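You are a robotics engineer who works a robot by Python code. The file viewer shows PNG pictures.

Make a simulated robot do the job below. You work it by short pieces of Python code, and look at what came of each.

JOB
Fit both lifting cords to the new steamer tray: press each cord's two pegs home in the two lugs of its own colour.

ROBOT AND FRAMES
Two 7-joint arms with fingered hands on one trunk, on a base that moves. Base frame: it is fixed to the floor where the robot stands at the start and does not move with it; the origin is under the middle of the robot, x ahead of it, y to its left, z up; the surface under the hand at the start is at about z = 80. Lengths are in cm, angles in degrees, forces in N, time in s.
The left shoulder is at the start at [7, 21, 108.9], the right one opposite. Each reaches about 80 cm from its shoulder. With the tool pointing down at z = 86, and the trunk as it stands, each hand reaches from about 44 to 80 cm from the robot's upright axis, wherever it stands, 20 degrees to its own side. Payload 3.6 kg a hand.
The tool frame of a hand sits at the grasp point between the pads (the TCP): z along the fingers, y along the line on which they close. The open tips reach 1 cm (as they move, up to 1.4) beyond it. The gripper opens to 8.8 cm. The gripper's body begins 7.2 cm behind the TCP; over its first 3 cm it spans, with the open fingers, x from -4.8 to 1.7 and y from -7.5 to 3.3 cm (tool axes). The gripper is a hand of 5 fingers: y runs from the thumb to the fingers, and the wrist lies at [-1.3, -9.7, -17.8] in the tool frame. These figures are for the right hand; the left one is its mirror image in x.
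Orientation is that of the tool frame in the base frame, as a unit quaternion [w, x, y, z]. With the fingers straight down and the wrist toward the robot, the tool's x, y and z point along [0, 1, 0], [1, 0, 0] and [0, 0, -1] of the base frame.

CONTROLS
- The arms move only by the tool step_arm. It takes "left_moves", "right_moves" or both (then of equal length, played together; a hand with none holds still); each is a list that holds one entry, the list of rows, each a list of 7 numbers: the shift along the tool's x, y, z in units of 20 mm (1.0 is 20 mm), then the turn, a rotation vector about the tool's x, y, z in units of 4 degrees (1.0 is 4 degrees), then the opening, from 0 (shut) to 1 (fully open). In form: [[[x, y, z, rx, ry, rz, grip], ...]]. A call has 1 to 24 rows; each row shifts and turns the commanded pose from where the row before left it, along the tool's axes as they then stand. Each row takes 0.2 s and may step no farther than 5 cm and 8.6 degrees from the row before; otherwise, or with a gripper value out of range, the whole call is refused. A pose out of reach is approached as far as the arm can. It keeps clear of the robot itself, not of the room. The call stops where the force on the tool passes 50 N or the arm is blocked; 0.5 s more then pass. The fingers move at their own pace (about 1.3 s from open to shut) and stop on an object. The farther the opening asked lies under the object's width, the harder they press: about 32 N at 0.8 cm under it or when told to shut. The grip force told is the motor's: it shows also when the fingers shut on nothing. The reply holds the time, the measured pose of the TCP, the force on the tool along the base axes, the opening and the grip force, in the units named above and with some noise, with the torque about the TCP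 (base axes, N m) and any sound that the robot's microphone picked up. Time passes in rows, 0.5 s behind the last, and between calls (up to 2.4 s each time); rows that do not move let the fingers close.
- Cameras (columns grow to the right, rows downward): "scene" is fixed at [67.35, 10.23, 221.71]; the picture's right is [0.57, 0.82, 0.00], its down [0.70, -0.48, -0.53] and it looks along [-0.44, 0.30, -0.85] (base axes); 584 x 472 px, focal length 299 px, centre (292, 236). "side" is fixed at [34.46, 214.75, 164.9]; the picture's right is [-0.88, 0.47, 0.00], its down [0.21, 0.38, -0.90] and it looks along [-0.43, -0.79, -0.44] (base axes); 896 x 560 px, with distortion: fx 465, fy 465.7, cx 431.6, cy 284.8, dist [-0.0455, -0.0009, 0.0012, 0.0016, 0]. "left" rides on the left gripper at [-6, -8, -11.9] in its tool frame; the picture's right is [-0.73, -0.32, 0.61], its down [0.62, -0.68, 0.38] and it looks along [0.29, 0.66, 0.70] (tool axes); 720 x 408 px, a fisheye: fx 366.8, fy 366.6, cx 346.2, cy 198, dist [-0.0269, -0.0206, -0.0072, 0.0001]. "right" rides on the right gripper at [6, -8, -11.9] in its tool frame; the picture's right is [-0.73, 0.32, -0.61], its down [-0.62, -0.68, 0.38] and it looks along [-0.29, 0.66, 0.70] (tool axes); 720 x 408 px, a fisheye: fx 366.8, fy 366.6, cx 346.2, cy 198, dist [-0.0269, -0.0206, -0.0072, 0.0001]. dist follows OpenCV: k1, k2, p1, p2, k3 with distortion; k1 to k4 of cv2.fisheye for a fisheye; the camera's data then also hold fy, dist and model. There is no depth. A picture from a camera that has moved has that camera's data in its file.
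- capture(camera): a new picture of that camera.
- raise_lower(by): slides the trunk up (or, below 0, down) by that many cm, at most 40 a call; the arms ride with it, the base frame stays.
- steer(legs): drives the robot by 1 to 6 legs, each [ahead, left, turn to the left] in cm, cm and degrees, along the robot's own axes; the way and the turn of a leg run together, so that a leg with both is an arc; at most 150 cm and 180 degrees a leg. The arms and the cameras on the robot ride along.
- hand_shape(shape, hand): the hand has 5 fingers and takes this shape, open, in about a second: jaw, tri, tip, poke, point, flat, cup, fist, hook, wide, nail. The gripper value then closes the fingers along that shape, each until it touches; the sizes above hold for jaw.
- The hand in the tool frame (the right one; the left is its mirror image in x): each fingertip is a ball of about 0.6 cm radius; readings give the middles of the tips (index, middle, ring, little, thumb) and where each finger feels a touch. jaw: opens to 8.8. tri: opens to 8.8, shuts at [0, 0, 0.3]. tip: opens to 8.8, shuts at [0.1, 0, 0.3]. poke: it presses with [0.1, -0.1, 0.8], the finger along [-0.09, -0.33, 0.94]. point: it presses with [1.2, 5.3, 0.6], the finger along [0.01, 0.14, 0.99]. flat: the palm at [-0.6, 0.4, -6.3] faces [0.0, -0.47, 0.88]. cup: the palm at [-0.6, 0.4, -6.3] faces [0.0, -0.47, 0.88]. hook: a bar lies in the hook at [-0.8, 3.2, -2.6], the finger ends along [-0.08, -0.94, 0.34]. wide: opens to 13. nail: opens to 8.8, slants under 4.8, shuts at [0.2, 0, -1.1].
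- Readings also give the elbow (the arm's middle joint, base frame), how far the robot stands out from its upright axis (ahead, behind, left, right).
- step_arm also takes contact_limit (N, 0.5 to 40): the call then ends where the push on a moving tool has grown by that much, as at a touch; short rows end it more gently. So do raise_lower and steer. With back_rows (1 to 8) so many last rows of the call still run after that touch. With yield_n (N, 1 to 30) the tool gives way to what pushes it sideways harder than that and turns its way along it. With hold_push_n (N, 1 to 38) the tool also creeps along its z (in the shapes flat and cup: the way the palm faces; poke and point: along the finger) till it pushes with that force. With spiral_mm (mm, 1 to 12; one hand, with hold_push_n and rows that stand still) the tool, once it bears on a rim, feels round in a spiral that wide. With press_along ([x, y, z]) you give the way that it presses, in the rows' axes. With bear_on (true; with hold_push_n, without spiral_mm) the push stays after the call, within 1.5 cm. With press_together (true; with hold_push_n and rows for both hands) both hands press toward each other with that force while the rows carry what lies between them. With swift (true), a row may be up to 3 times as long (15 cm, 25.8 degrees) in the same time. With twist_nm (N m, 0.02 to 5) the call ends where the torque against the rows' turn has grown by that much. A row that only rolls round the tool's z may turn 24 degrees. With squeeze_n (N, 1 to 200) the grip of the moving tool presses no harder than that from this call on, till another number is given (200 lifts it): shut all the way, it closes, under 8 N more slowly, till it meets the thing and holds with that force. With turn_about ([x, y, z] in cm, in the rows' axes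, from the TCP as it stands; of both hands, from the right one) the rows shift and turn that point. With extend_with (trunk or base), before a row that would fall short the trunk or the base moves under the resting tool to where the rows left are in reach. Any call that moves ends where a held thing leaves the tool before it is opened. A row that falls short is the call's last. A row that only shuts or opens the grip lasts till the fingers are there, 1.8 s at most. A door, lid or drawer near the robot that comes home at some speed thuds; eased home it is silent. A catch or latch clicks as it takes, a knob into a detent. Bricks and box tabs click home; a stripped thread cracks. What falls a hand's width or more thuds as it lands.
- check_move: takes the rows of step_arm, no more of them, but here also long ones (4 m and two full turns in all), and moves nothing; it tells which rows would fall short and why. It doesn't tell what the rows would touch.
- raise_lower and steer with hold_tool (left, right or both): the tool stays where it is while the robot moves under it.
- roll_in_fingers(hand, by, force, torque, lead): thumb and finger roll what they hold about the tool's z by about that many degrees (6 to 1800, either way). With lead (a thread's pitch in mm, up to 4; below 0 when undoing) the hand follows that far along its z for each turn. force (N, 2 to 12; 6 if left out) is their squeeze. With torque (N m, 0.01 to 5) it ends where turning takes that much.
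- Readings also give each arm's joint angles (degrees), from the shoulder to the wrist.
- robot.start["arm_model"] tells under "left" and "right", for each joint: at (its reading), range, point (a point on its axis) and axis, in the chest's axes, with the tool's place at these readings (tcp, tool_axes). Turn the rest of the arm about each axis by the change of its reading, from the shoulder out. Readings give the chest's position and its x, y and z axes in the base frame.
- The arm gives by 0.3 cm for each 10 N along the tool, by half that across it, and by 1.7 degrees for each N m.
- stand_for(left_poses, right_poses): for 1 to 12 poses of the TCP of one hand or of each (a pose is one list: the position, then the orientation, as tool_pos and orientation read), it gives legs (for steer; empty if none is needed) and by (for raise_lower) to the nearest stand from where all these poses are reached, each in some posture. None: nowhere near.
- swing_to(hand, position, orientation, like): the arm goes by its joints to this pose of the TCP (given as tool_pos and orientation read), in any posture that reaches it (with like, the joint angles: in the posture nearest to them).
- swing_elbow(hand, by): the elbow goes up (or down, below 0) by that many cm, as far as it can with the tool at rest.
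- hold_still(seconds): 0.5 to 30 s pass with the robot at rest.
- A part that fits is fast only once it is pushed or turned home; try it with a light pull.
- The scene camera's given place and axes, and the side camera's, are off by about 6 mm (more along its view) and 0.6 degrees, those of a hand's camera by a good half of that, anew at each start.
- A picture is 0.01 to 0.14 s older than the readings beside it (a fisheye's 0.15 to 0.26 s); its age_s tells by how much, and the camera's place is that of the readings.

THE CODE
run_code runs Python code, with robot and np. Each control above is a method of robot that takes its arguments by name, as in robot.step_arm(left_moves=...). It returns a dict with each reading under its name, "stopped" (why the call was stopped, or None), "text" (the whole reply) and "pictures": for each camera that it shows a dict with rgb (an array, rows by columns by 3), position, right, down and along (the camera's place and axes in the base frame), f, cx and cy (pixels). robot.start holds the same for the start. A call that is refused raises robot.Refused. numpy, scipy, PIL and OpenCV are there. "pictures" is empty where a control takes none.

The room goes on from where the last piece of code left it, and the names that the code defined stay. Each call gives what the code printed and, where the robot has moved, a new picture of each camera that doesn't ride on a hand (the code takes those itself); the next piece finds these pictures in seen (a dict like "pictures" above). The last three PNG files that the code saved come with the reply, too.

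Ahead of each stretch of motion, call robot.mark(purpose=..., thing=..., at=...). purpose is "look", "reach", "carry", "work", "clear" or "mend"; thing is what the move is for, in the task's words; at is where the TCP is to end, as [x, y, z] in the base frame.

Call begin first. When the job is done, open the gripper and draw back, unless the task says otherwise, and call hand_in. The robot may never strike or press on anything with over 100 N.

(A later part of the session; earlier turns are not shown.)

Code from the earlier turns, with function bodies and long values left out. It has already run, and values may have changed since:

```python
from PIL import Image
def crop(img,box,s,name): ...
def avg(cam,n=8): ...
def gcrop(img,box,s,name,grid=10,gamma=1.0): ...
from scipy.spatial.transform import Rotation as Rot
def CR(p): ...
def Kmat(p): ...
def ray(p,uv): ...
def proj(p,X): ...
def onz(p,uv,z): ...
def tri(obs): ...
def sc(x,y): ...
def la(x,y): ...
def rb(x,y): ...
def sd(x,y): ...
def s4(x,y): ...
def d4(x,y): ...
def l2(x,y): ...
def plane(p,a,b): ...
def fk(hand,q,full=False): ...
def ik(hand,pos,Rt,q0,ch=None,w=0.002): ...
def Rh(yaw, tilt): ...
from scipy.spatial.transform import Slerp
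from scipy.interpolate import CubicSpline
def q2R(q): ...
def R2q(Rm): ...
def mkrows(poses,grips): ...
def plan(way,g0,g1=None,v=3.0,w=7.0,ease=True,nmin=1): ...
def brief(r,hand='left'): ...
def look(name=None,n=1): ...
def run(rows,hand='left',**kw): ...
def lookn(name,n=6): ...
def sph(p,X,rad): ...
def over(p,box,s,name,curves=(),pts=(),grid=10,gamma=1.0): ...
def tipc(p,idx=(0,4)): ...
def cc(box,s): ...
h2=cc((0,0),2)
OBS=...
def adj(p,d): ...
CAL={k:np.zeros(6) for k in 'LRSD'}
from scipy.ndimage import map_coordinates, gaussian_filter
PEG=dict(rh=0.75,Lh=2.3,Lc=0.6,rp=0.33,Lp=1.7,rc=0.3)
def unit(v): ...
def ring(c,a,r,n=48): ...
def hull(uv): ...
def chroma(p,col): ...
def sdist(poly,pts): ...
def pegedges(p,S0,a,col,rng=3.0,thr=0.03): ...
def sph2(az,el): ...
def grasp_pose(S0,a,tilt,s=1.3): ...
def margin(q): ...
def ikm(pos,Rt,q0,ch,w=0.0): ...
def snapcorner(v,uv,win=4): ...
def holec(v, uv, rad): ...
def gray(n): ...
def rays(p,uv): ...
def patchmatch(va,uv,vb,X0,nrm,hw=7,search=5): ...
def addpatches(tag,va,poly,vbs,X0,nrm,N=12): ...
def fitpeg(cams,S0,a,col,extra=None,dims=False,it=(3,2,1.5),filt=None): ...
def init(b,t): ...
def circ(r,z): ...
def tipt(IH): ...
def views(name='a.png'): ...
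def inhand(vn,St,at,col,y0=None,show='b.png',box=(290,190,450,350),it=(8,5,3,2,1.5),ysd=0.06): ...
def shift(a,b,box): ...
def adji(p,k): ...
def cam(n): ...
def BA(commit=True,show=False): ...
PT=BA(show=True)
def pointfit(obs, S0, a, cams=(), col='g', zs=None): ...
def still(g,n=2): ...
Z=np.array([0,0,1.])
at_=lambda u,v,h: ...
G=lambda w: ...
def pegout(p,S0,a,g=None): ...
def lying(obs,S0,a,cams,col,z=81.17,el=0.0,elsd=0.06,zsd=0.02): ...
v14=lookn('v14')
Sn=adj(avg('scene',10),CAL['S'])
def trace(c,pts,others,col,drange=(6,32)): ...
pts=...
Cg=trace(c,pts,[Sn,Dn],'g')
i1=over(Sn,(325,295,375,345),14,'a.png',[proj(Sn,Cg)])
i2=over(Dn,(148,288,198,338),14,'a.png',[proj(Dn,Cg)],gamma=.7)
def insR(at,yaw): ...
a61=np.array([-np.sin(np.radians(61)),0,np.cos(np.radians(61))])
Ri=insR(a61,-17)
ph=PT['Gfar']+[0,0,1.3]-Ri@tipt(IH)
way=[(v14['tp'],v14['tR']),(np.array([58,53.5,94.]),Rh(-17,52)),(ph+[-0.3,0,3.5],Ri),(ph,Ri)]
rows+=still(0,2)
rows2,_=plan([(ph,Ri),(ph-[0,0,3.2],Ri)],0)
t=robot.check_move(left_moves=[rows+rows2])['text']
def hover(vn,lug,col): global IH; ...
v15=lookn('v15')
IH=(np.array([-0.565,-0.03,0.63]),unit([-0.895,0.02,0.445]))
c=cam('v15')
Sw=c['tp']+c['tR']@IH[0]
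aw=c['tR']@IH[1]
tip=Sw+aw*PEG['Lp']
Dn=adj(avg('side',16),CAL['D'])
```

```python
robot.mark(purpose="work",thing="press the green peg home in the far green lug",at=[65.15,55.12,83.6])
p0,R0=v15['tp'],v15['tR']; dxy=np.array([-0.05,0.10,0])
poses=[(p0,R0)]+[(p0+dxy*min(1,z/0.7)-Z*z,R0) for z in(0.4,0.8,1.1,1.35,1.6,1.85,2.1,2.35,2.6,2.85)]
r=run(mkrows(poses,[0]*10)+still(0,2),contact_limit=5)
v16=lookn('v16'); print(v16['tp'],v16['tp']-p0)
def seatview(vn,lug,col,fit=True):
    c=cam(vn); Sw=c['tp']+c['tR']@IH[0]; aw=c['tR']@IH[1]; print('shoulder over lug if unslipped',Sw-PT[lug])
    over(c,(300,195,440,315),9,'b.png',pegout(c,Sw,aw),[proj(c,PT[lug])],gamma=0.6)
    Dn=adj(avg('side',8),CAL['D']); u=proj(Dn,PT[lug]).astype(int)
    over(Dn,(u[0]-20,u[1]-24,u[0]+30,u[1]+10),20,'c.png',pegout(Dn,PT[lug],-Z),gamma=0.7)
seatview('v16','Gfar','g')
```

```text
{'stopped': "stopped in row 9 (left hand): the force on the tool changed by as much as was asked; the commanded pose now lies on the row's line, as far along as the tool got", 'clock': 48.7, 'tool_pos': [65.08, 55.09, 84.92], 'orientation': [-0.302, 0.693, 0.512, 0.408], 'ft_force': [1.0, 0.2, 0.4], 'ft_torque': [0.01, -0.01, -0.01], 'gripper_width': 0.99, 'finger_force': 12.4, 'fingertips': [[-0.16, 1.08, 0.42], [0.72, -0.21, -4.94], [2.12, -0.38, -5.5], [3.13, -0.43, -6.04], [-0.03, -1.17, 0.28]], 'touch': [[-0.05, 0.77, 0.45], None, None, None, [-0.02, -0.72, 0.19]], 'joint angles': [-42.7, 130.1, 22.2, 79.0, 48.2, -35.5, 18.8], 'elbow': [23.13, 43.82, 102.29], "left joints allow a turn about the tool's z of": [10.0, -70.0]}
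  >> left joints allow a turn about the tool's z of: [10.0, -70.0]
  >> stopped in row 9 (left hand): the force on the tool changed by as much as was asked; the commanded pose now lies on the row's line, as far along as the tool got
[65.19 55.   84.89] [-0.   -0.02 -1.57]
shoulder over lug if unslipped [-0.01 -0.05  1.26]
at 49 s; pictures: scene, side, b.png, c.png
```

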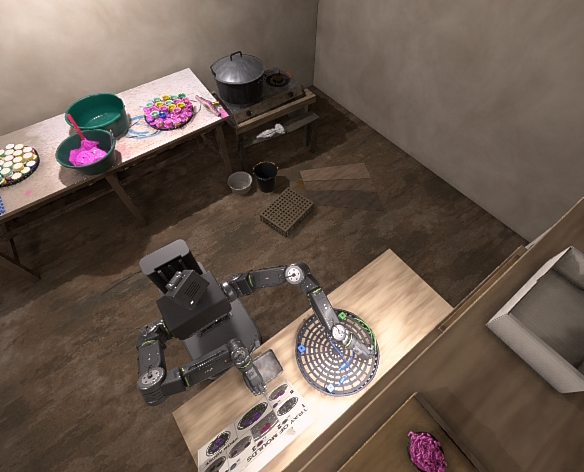

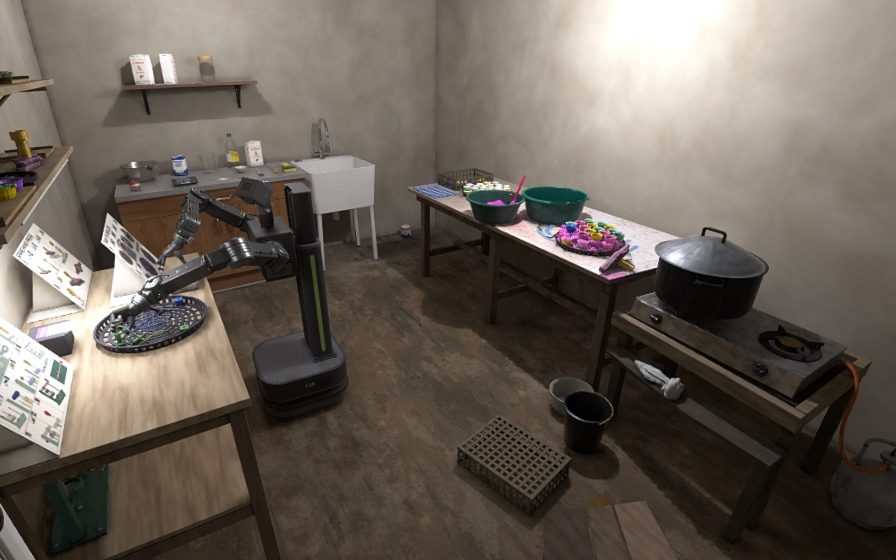

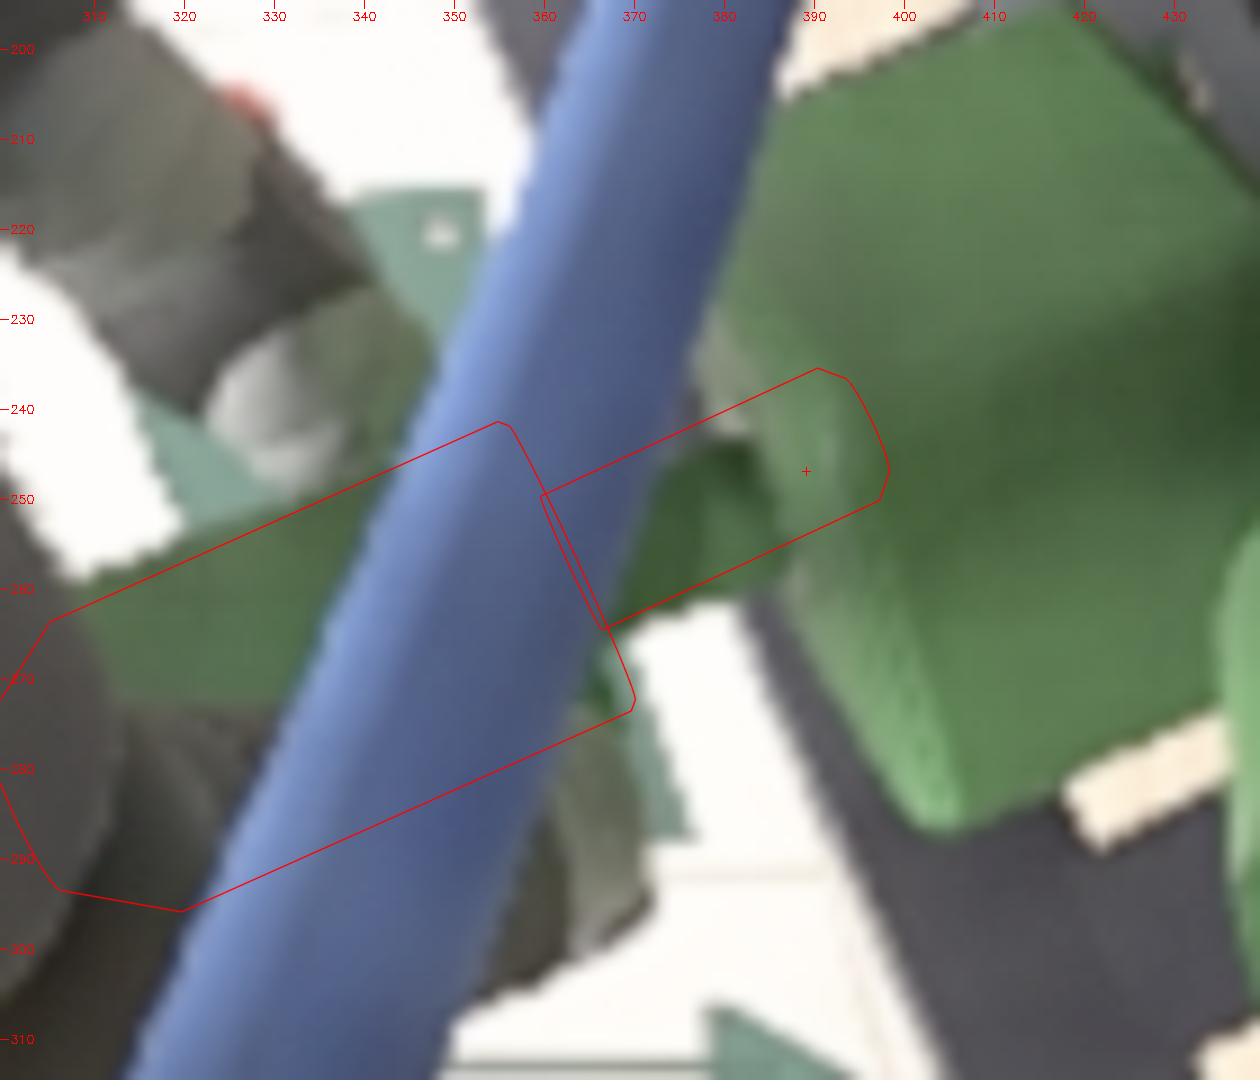

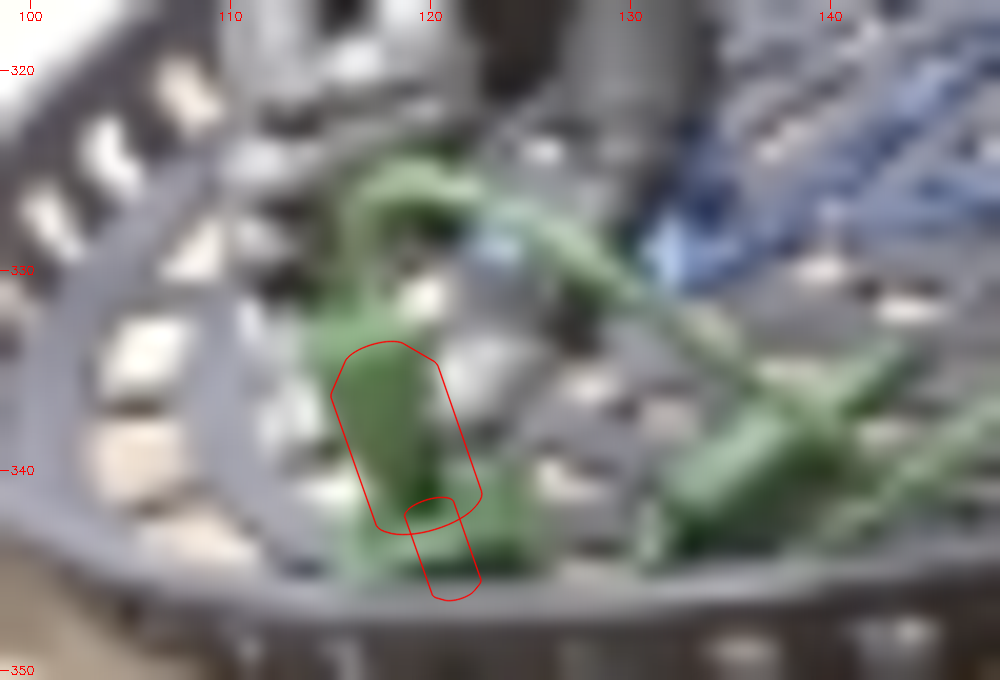

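```python
v16=lookn('v16'); c=cam('v16'); pc=np.array([-0.07,-0.04,0.39])
ims=[]
for th in (57,47,37):
    at=np.array([-np.sin(np.radians(th)),0.0,np.cos(np.radians(th))]); St=pc+at*0.55
    Sw=c['tp']+c['tR']@St; aw=c['tR']@at; print(th,Sw+aw*PEG['Lp']-PT['Gfar'])
    ims.append(over(c,(300,225,420,290),8,'a.png',pegout(c,Sw,aw),[proj(c,PT['Gfar'])],gamma=0.6))
Image.fromarray(np.vstack(ims)).save('a.png')
over(c,(0,0,720,408),2,'b.png',grid=20,gamma=.8)
Sn=adj(avg('scene',12),CAL['S']); Dn=adj(avg('side',12),CAL['D'])
i1=over(Sn,(350,330,390,370),18,'c.png',pts=[proj(Sn,PT['Gfar'])]); i2=over(Dn,(100,315,140,355),18,'c.png',pts=[proj(Dn,PT['Gfar'])],gamma=.8); Image.fromarray(np.hstack([i1,i2])).save('c.png')
```

```text
57 [ 0.03  0.12 -0.35]
47 [ 0.14  0.48 -0.29]
37 [ 0.24  0.82 -0.16]
at 49 s; pictures: a.png, b.png, c.png
```

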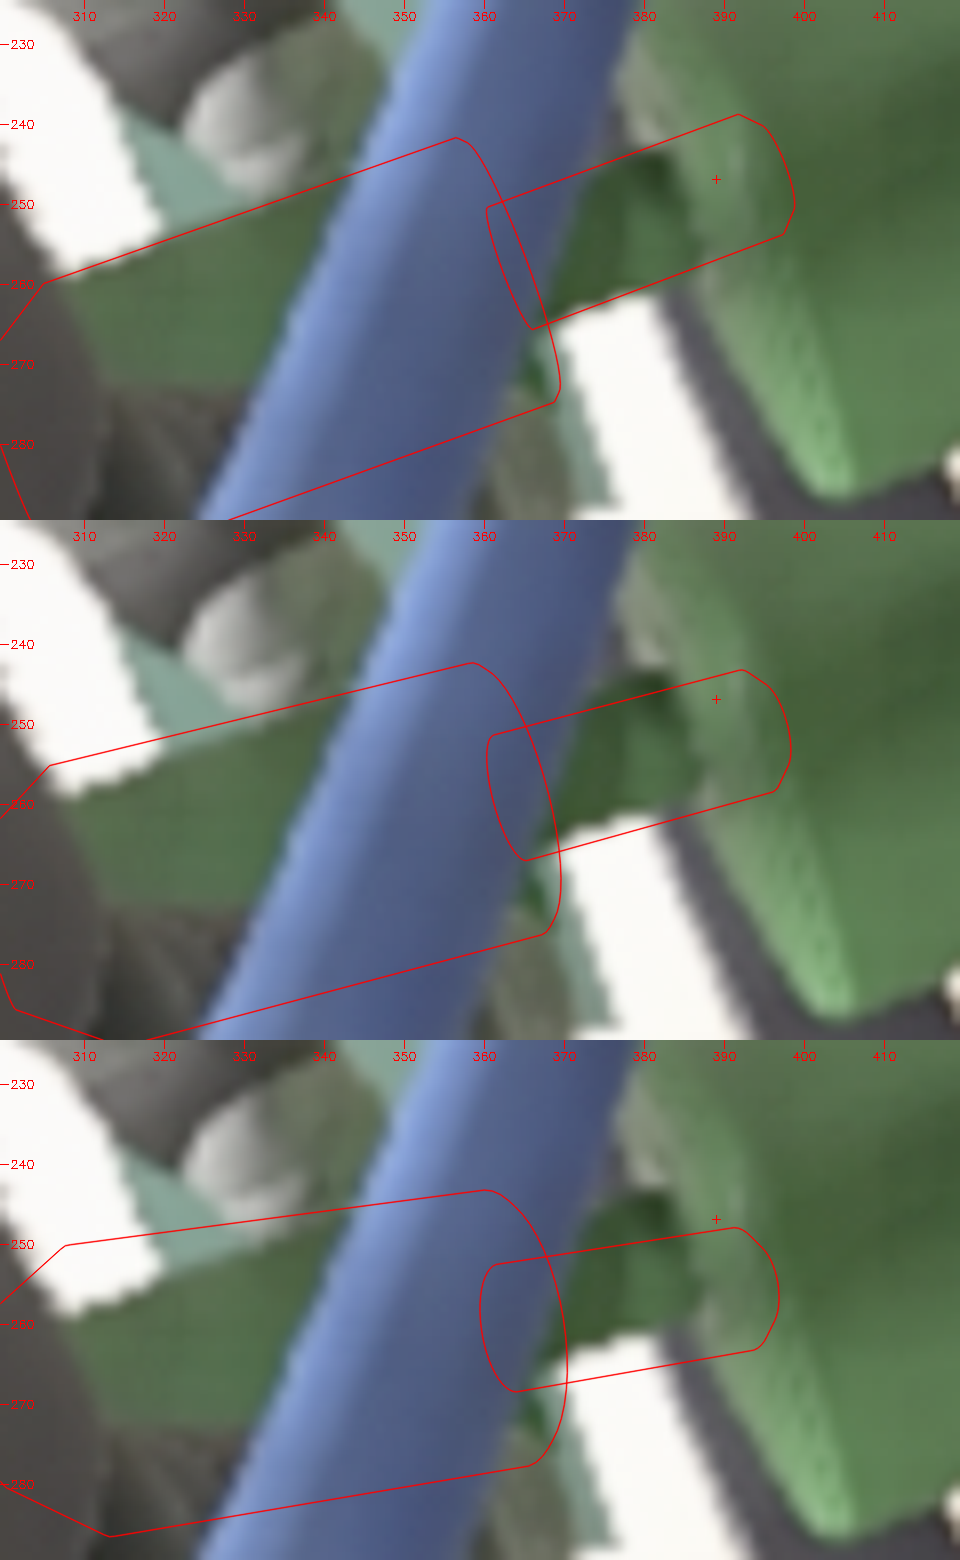

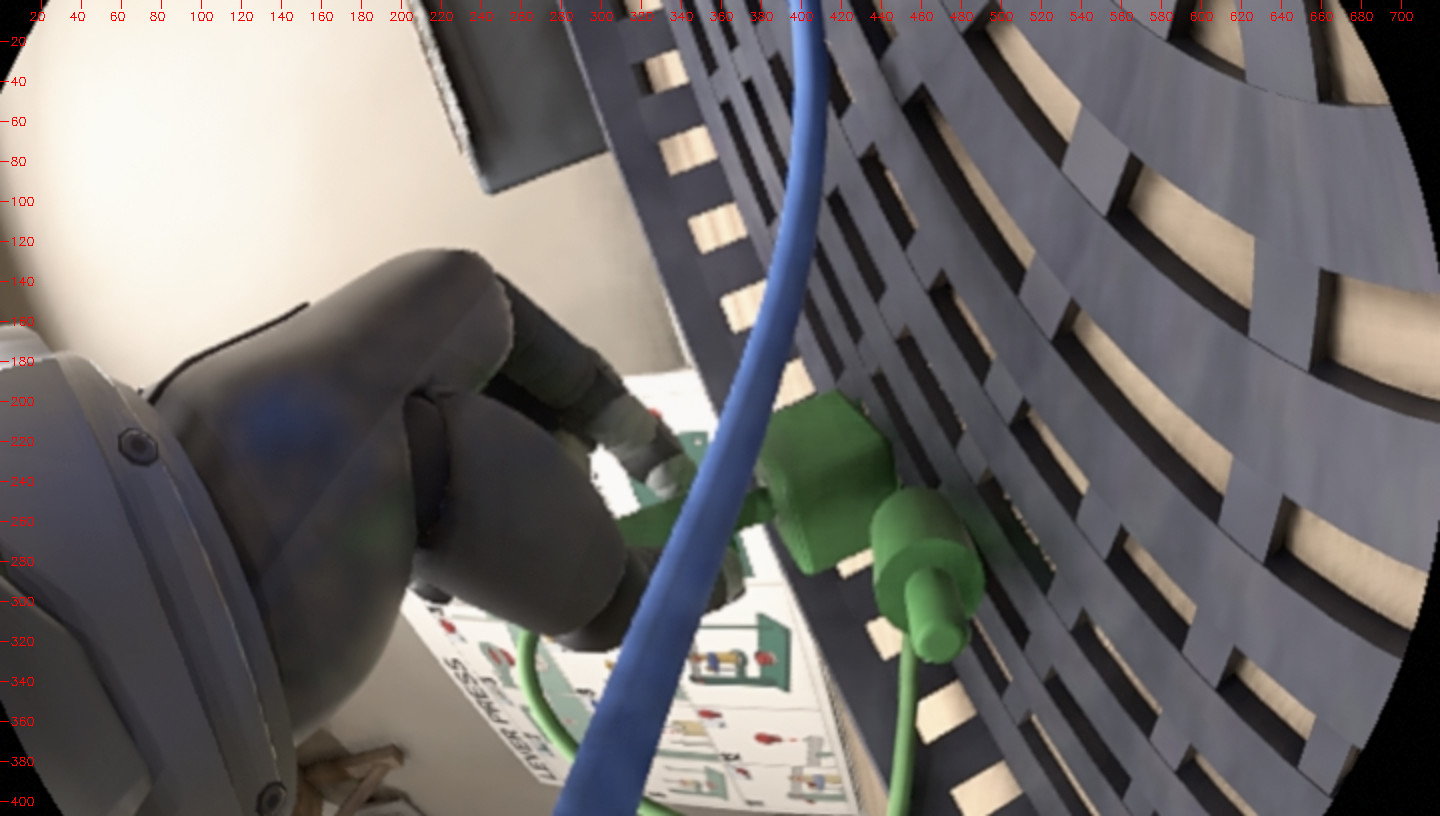

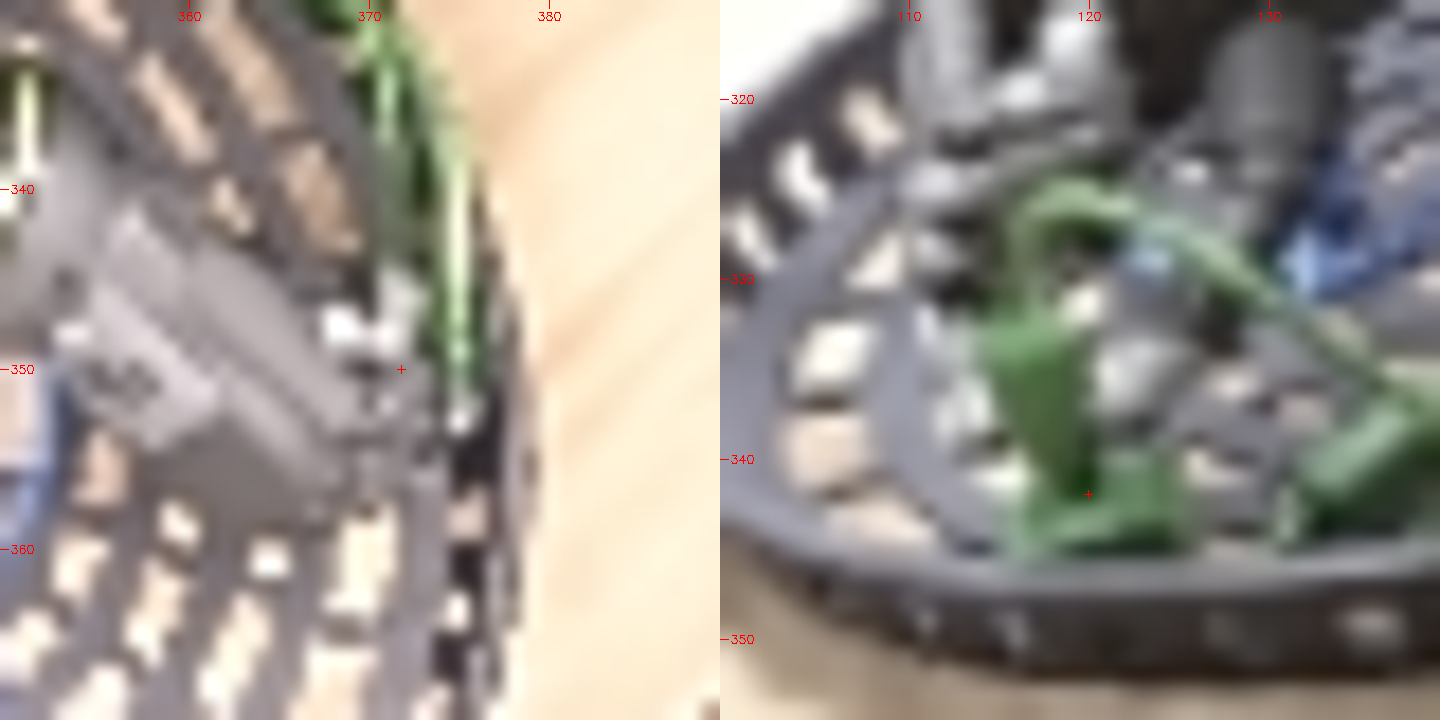

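```python
p0,R0=v16['tp'],v16['tR']
poses=[(p0,R0)]+[(p0-Z*z,R0) for z in np.arange(0.15,1.66,0.15)]
r=run(mkrows(poses,[0]*11)+still(0,2),contact_limit=20,squeeze_n=20)
v17=lookn('v17'); print(v17['tp'],v17['tp']-p0)
at=np.array([-np.sin(np.radians(58)),0.0,np.cos(np.radians(58))]); IH=(pc+at*0.55,at)
seatview('v17','Gfar','g')
```

```text
{'stopped': None, 'clock': 51.4, 'tool_pos': [64.95, 54.99, 83.94], 'orientation': [-0.301, 0.691, 0.512, 0.413], 'ft_force': [0.0, 1.2, 18.8], 'mean force': [0.94, 1.15, 17.05], 'ft_torque': [0.03, -0.05, 0.01], 'gripper_width': 0.77, 'finger_force': 20.1, 'fingertips': [[0.04, 1.11, 0.34], [0.72, -0.21, -4.94], [2.12, -0.38, -5.5], [3.13, -0.43, -6.04], [0.24, -1.15, 0.2]], 'touch': [[-0.03, 0.9, 0.34], None, None, None, [0.16, -0.73, 0.19]], 'joint angles': [-44.5, 129.5, 23.0, 79.2, 44.8, -35.7, 21.8], 'elbow': [23.18, 44.24, 101.99], "left joints allow a turn about the tool's z of": [10.0, -80.0]}
  >> left joints allow a turn about the tool's z of: [10.0, -80.0]
[65.13 54.85 84.04] [-0.06 -0.15 -0.85]
shoulder over lug if unslipped [-0.06 -0.14  0.41]
at 51 s; pictures: scene, side, b.png, c.png
```

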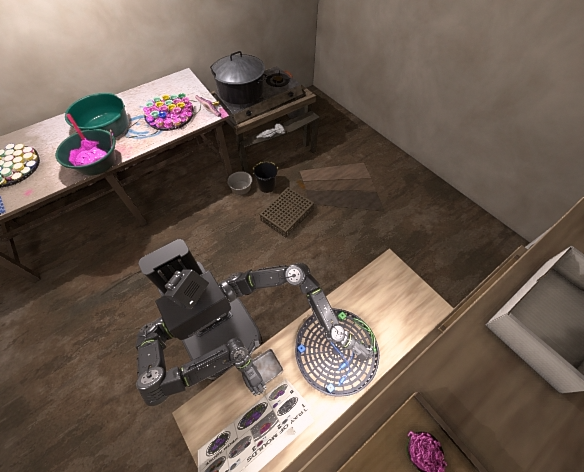

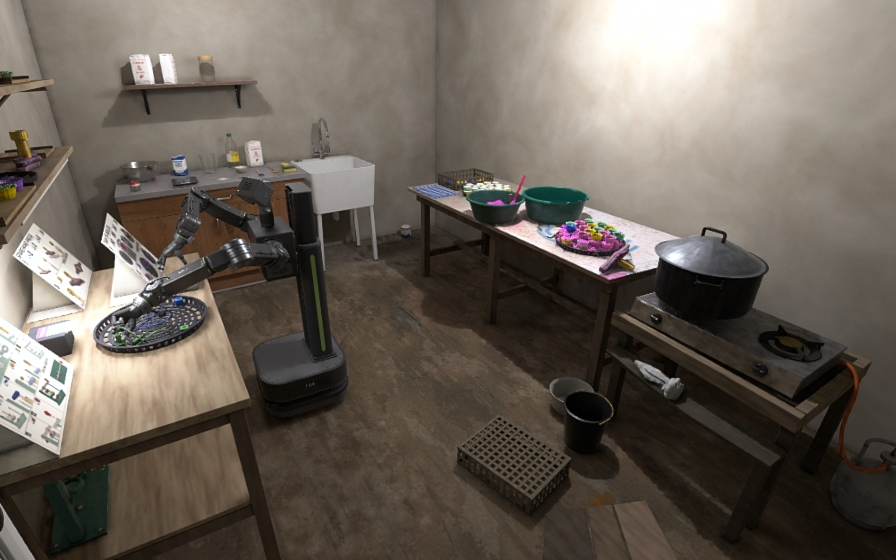

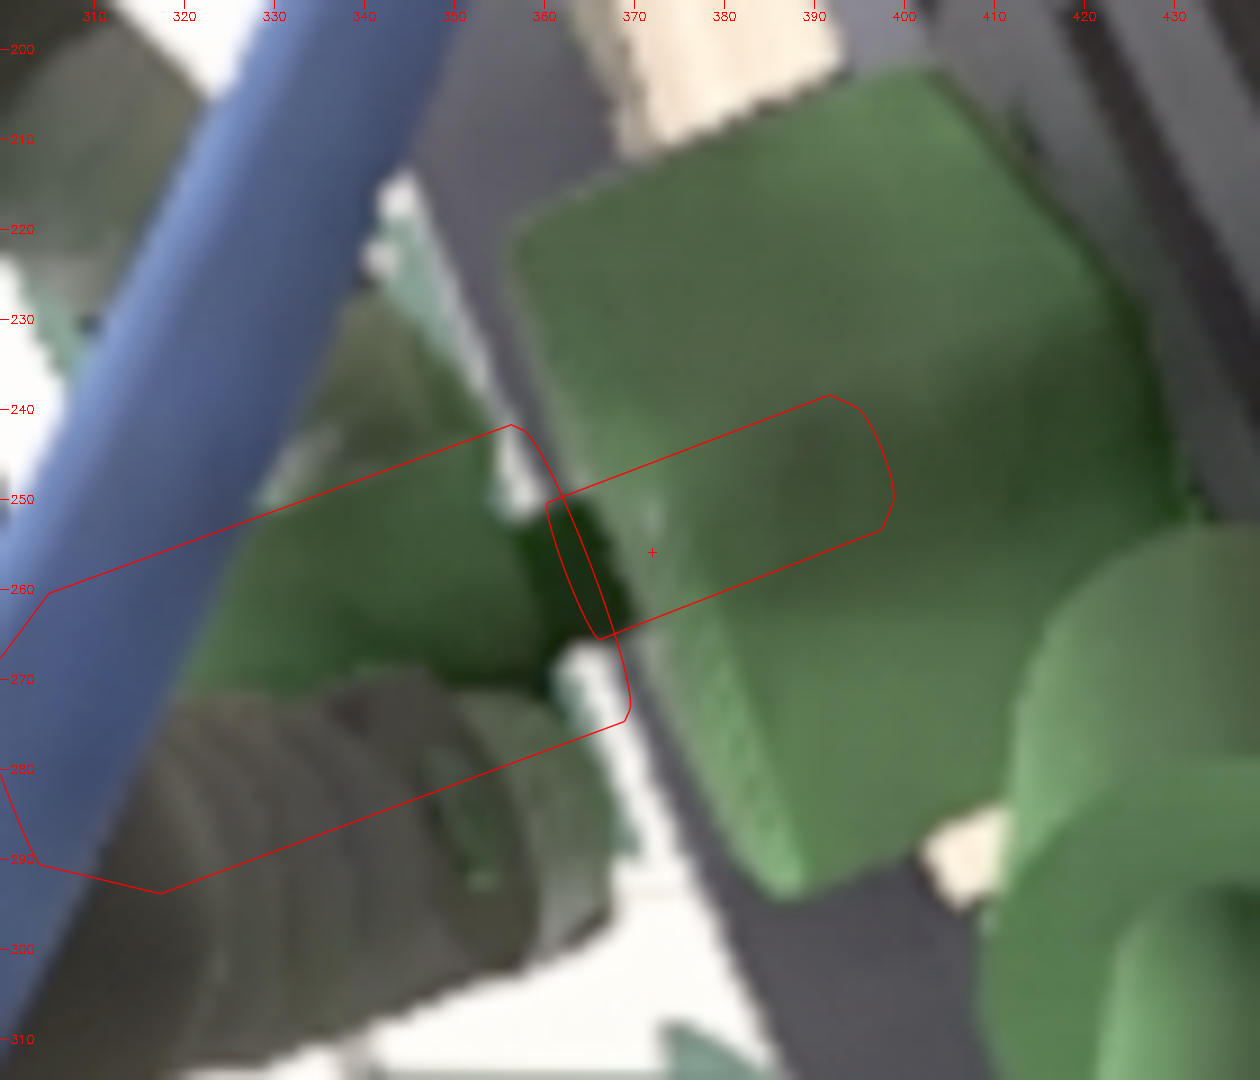

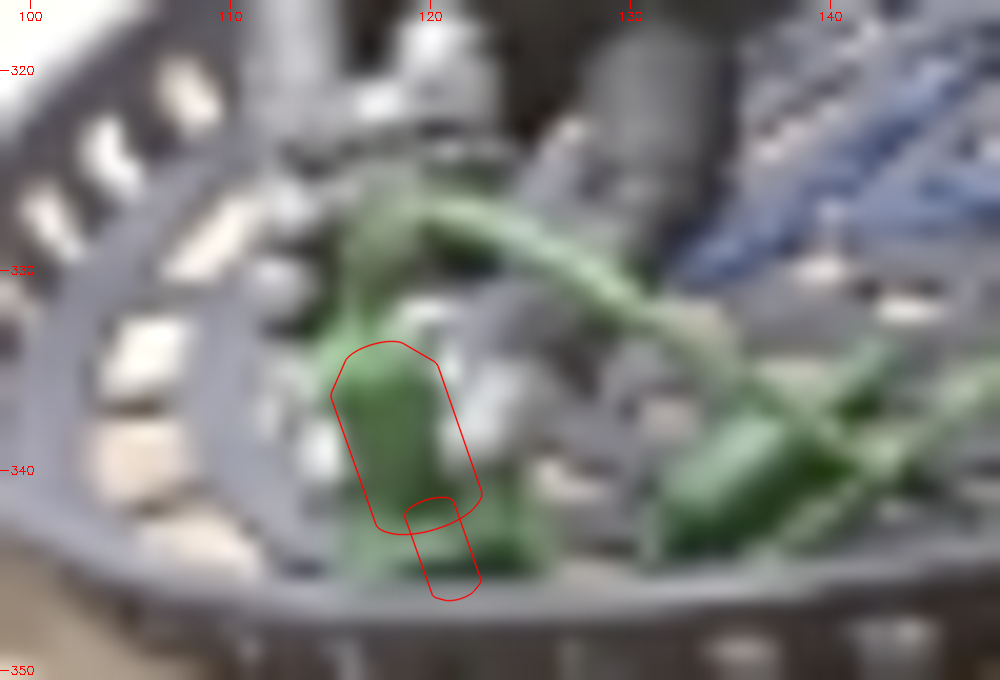

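```python
p0,R0=v17['tp'],v17['tR']
poses=[(p0,R0)]+[(p0-Z*z+np.array([0.05,0.15,0])*min(1,z/.45),R0) for z in np.arange(0.15,0.91,0.15)]
r=run(mkrows(poses,[0]*6)+still(0,2),contact_limit=16,squeeze_n=30)
v18=lookn('v18'); print(v18['tp'],v18['tp']-p0)
seatview('v18','Gfar','g'); over(cam('v18'),(300,195,440,315),9,'b.png',gamma=0.55)
```

```text
{'stopped': None, 'clock': 53.2, 'tool_pos': [65.01, 54.84, 83.53], 'orientation': [-0.3, 0.688, 0.514, 0.416], 'ft_force': [-1.3, 0.2, 25.7], 'mean force': [-1.67, 1.49, 25.94], 'ft_torque': [-0.01, -0.35, 0.01], 'gripper_width': 0.83, 'finger_force': 29.8, 'fingertips': [[-0.02, 1.34, 0.44], [0.72, -0.21, -4.94], [2.12, -0.38, -5.5], [3.13, -0.43, -6.04], [0.67, -0.91, 0.07]], 'touch': [[-0.11, 1.11, 0.46], None, None, None, [0.68, -0.64, 0.14]], 'joint angles': [-45.6, 129.0, 23.6, 79.3, 42.4, -35.9, 23.9], 'elbow': [23.01, 43.99, 101.18], "left joints allow a turn about the tool's z of": [10.0, -80.0]}
  >> left joints allow a turn about the tool's z of: [10.0, -80.0]
[64.92 54.97 83.38] [-0.21  0.12 -0.66]
shoulder over lug if unslipped [-0.26 -0.02 -0.25]
at 53 s; pictures: scene, side, c.png, b.png
```

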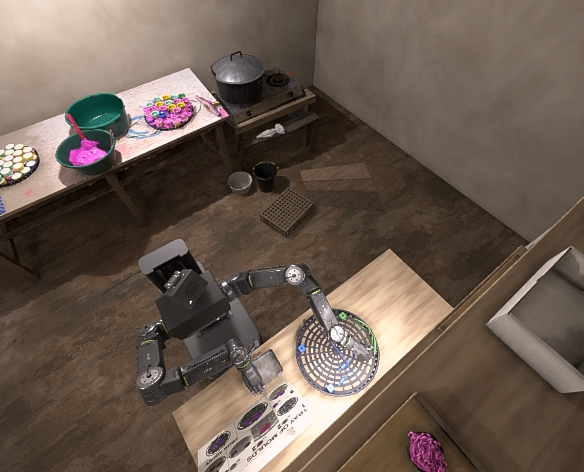

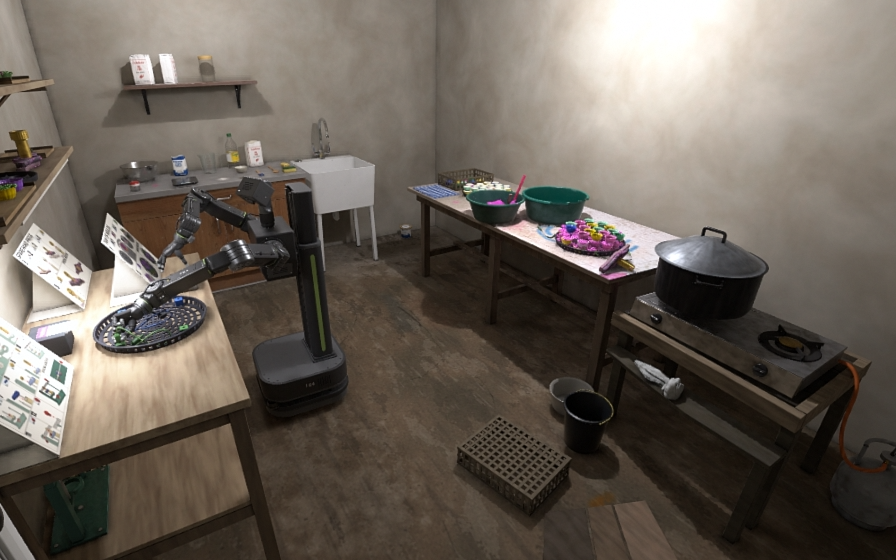

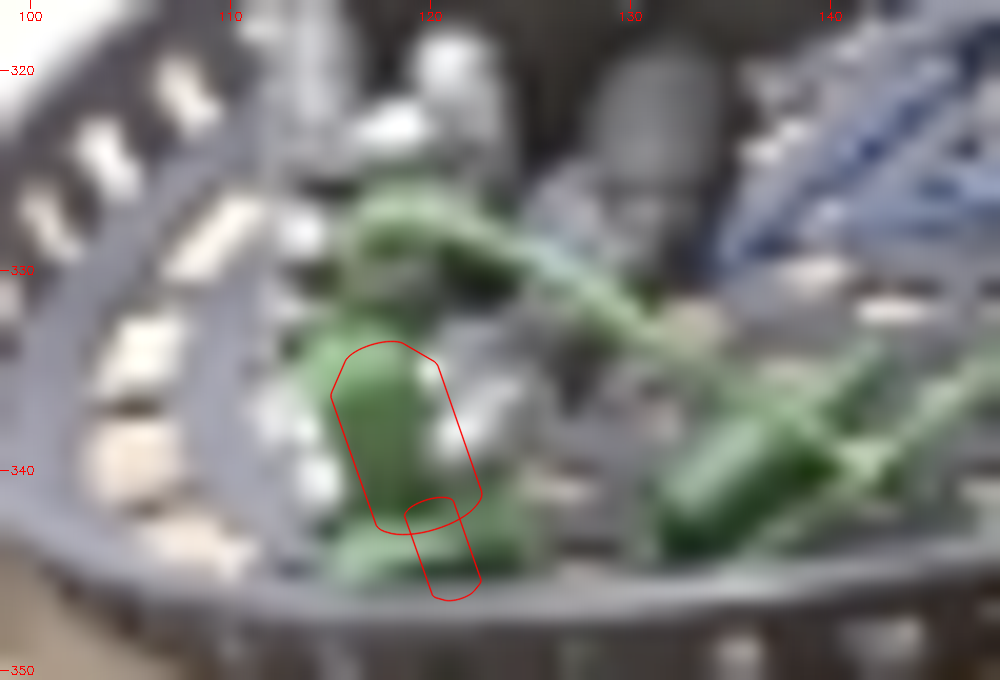

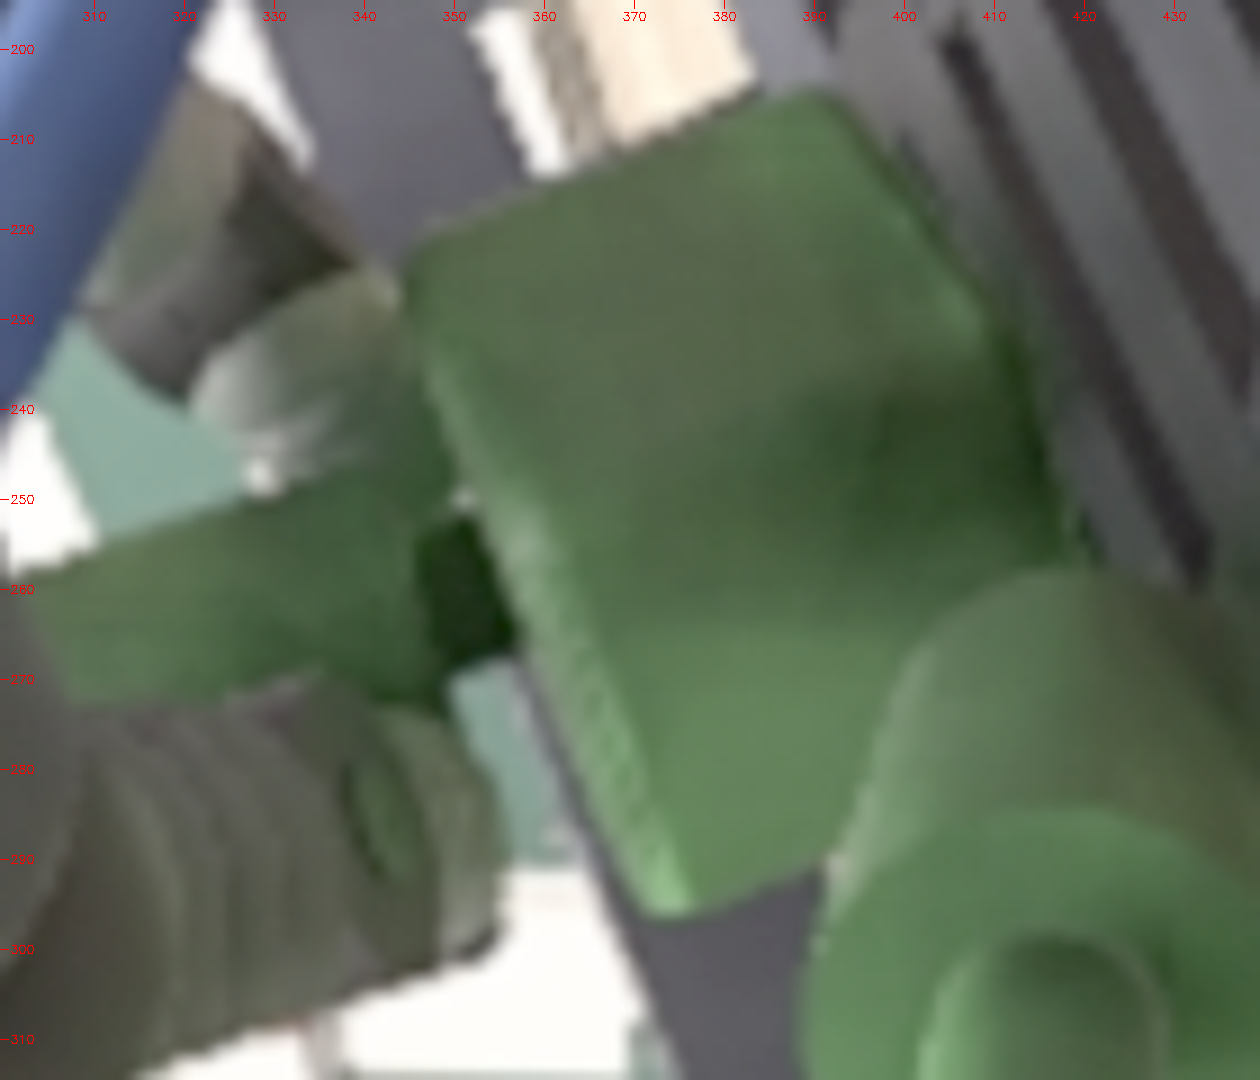

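```python
Cp=v16['tp']+[0.05,0.15,-2.55]; CRr=v16['tR']
robot.mark(purpose="work",thing="shift the pinch to the top of the green peg to press it home",at=[65.2,55.2,86.2])
PINC=np.array([0.0,-0.03,0.3])
Rp=Rh(-12,27); axis0=PT['Gfar']+[0,0,0]
pp=axis0+Z*(0.42+2.72)-Rp@PINC
p1=Cp+Z*1.0; p2=Cp+Z*1.55
rows=mkrows([(Cp,CRr),(p1,CRr),(p2,CRr),(p2,CRr)],[0,G(2.0),G(2.6)])
pin2=p2+CRr@PINC; sl=Slerp([0,1],Rot.from_matrix([CRr,Rp])); poses=[]
for t in (0,.1,.25,.43,.62,.8,.93,1):
    Rt=sl(t).as_matrix(); q=pin2+(pp+Rp@PINC-pin2)*min(1,t*1.4); poses.append((q-Rt@PINC,Rt))
rows+=mkrows(poses,[G(2.6)]*7)+still(G(2.6),2)
t=robot.check_move(left_moves=[rows])['text']; print(t)
assert t.startswith('every')
r=run(rows,squeeze_n=12)
v19=lookn('v19'); print(pp,v19['tp'])
c=cam('v19')
over(c,(290,195,470,335),7,'b.png',pegout(c,PT['Gfar']+Z*.4,-Z)+tipc(c),[proj(c,PT['Gfar'])],gamma=0.6)
over(c,(0,0,720,408),2,'c.png',grid=20,gamma=.8); Sn,Dn=views()
```

```text
every row is in reach
left fingertips at the last pose, as now bent (base frame): [[66.4, 55.2, 85.8], [64.5, 53.7, 90.8], [64.5, 54.7, 92.0], [64.7, 55.4, 92.9], [64.3, 56.1, 86.4]]
{'stopped': None, 'clock': 56.5, 'tool_pos': [65.03, 55.16, 86.13], 'orientation': [-0.145, 0.756, 0.613, 0.18], 'ft_force': [-0.4, 0.6, -0.3], 'mean force': [-0.1, -0.05, -0.03], 'ft_torque': [-0.01, -0.02, -0.03], 'gripper_width': 2.58, 'finger_force': 0.1, 'fingertips': [[-0.03, 1.95, 0.32], [0.68, -0.36, -3.91], [2.08, -0.6, -4.59], [3.12, -0.72, -5.15], [-0.01, -2.04, 0.28]], 'joint angles': [-52.7, 131.7, 39.7, 48.6, 112.7, -47.3, -28.0], 'elbow': [25.71, 42.74, 100.42], "left joints allow a turn about the tool's z of": [20.0, -90.0]}
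  >> left joints allow a turn about the tool's z of: [20.0, -90.0]
[65.26 55.19 86.24] [65.21 55.3  86.03]
at 57 s; pictures: scene, side, b.png, c.png, a.png
```

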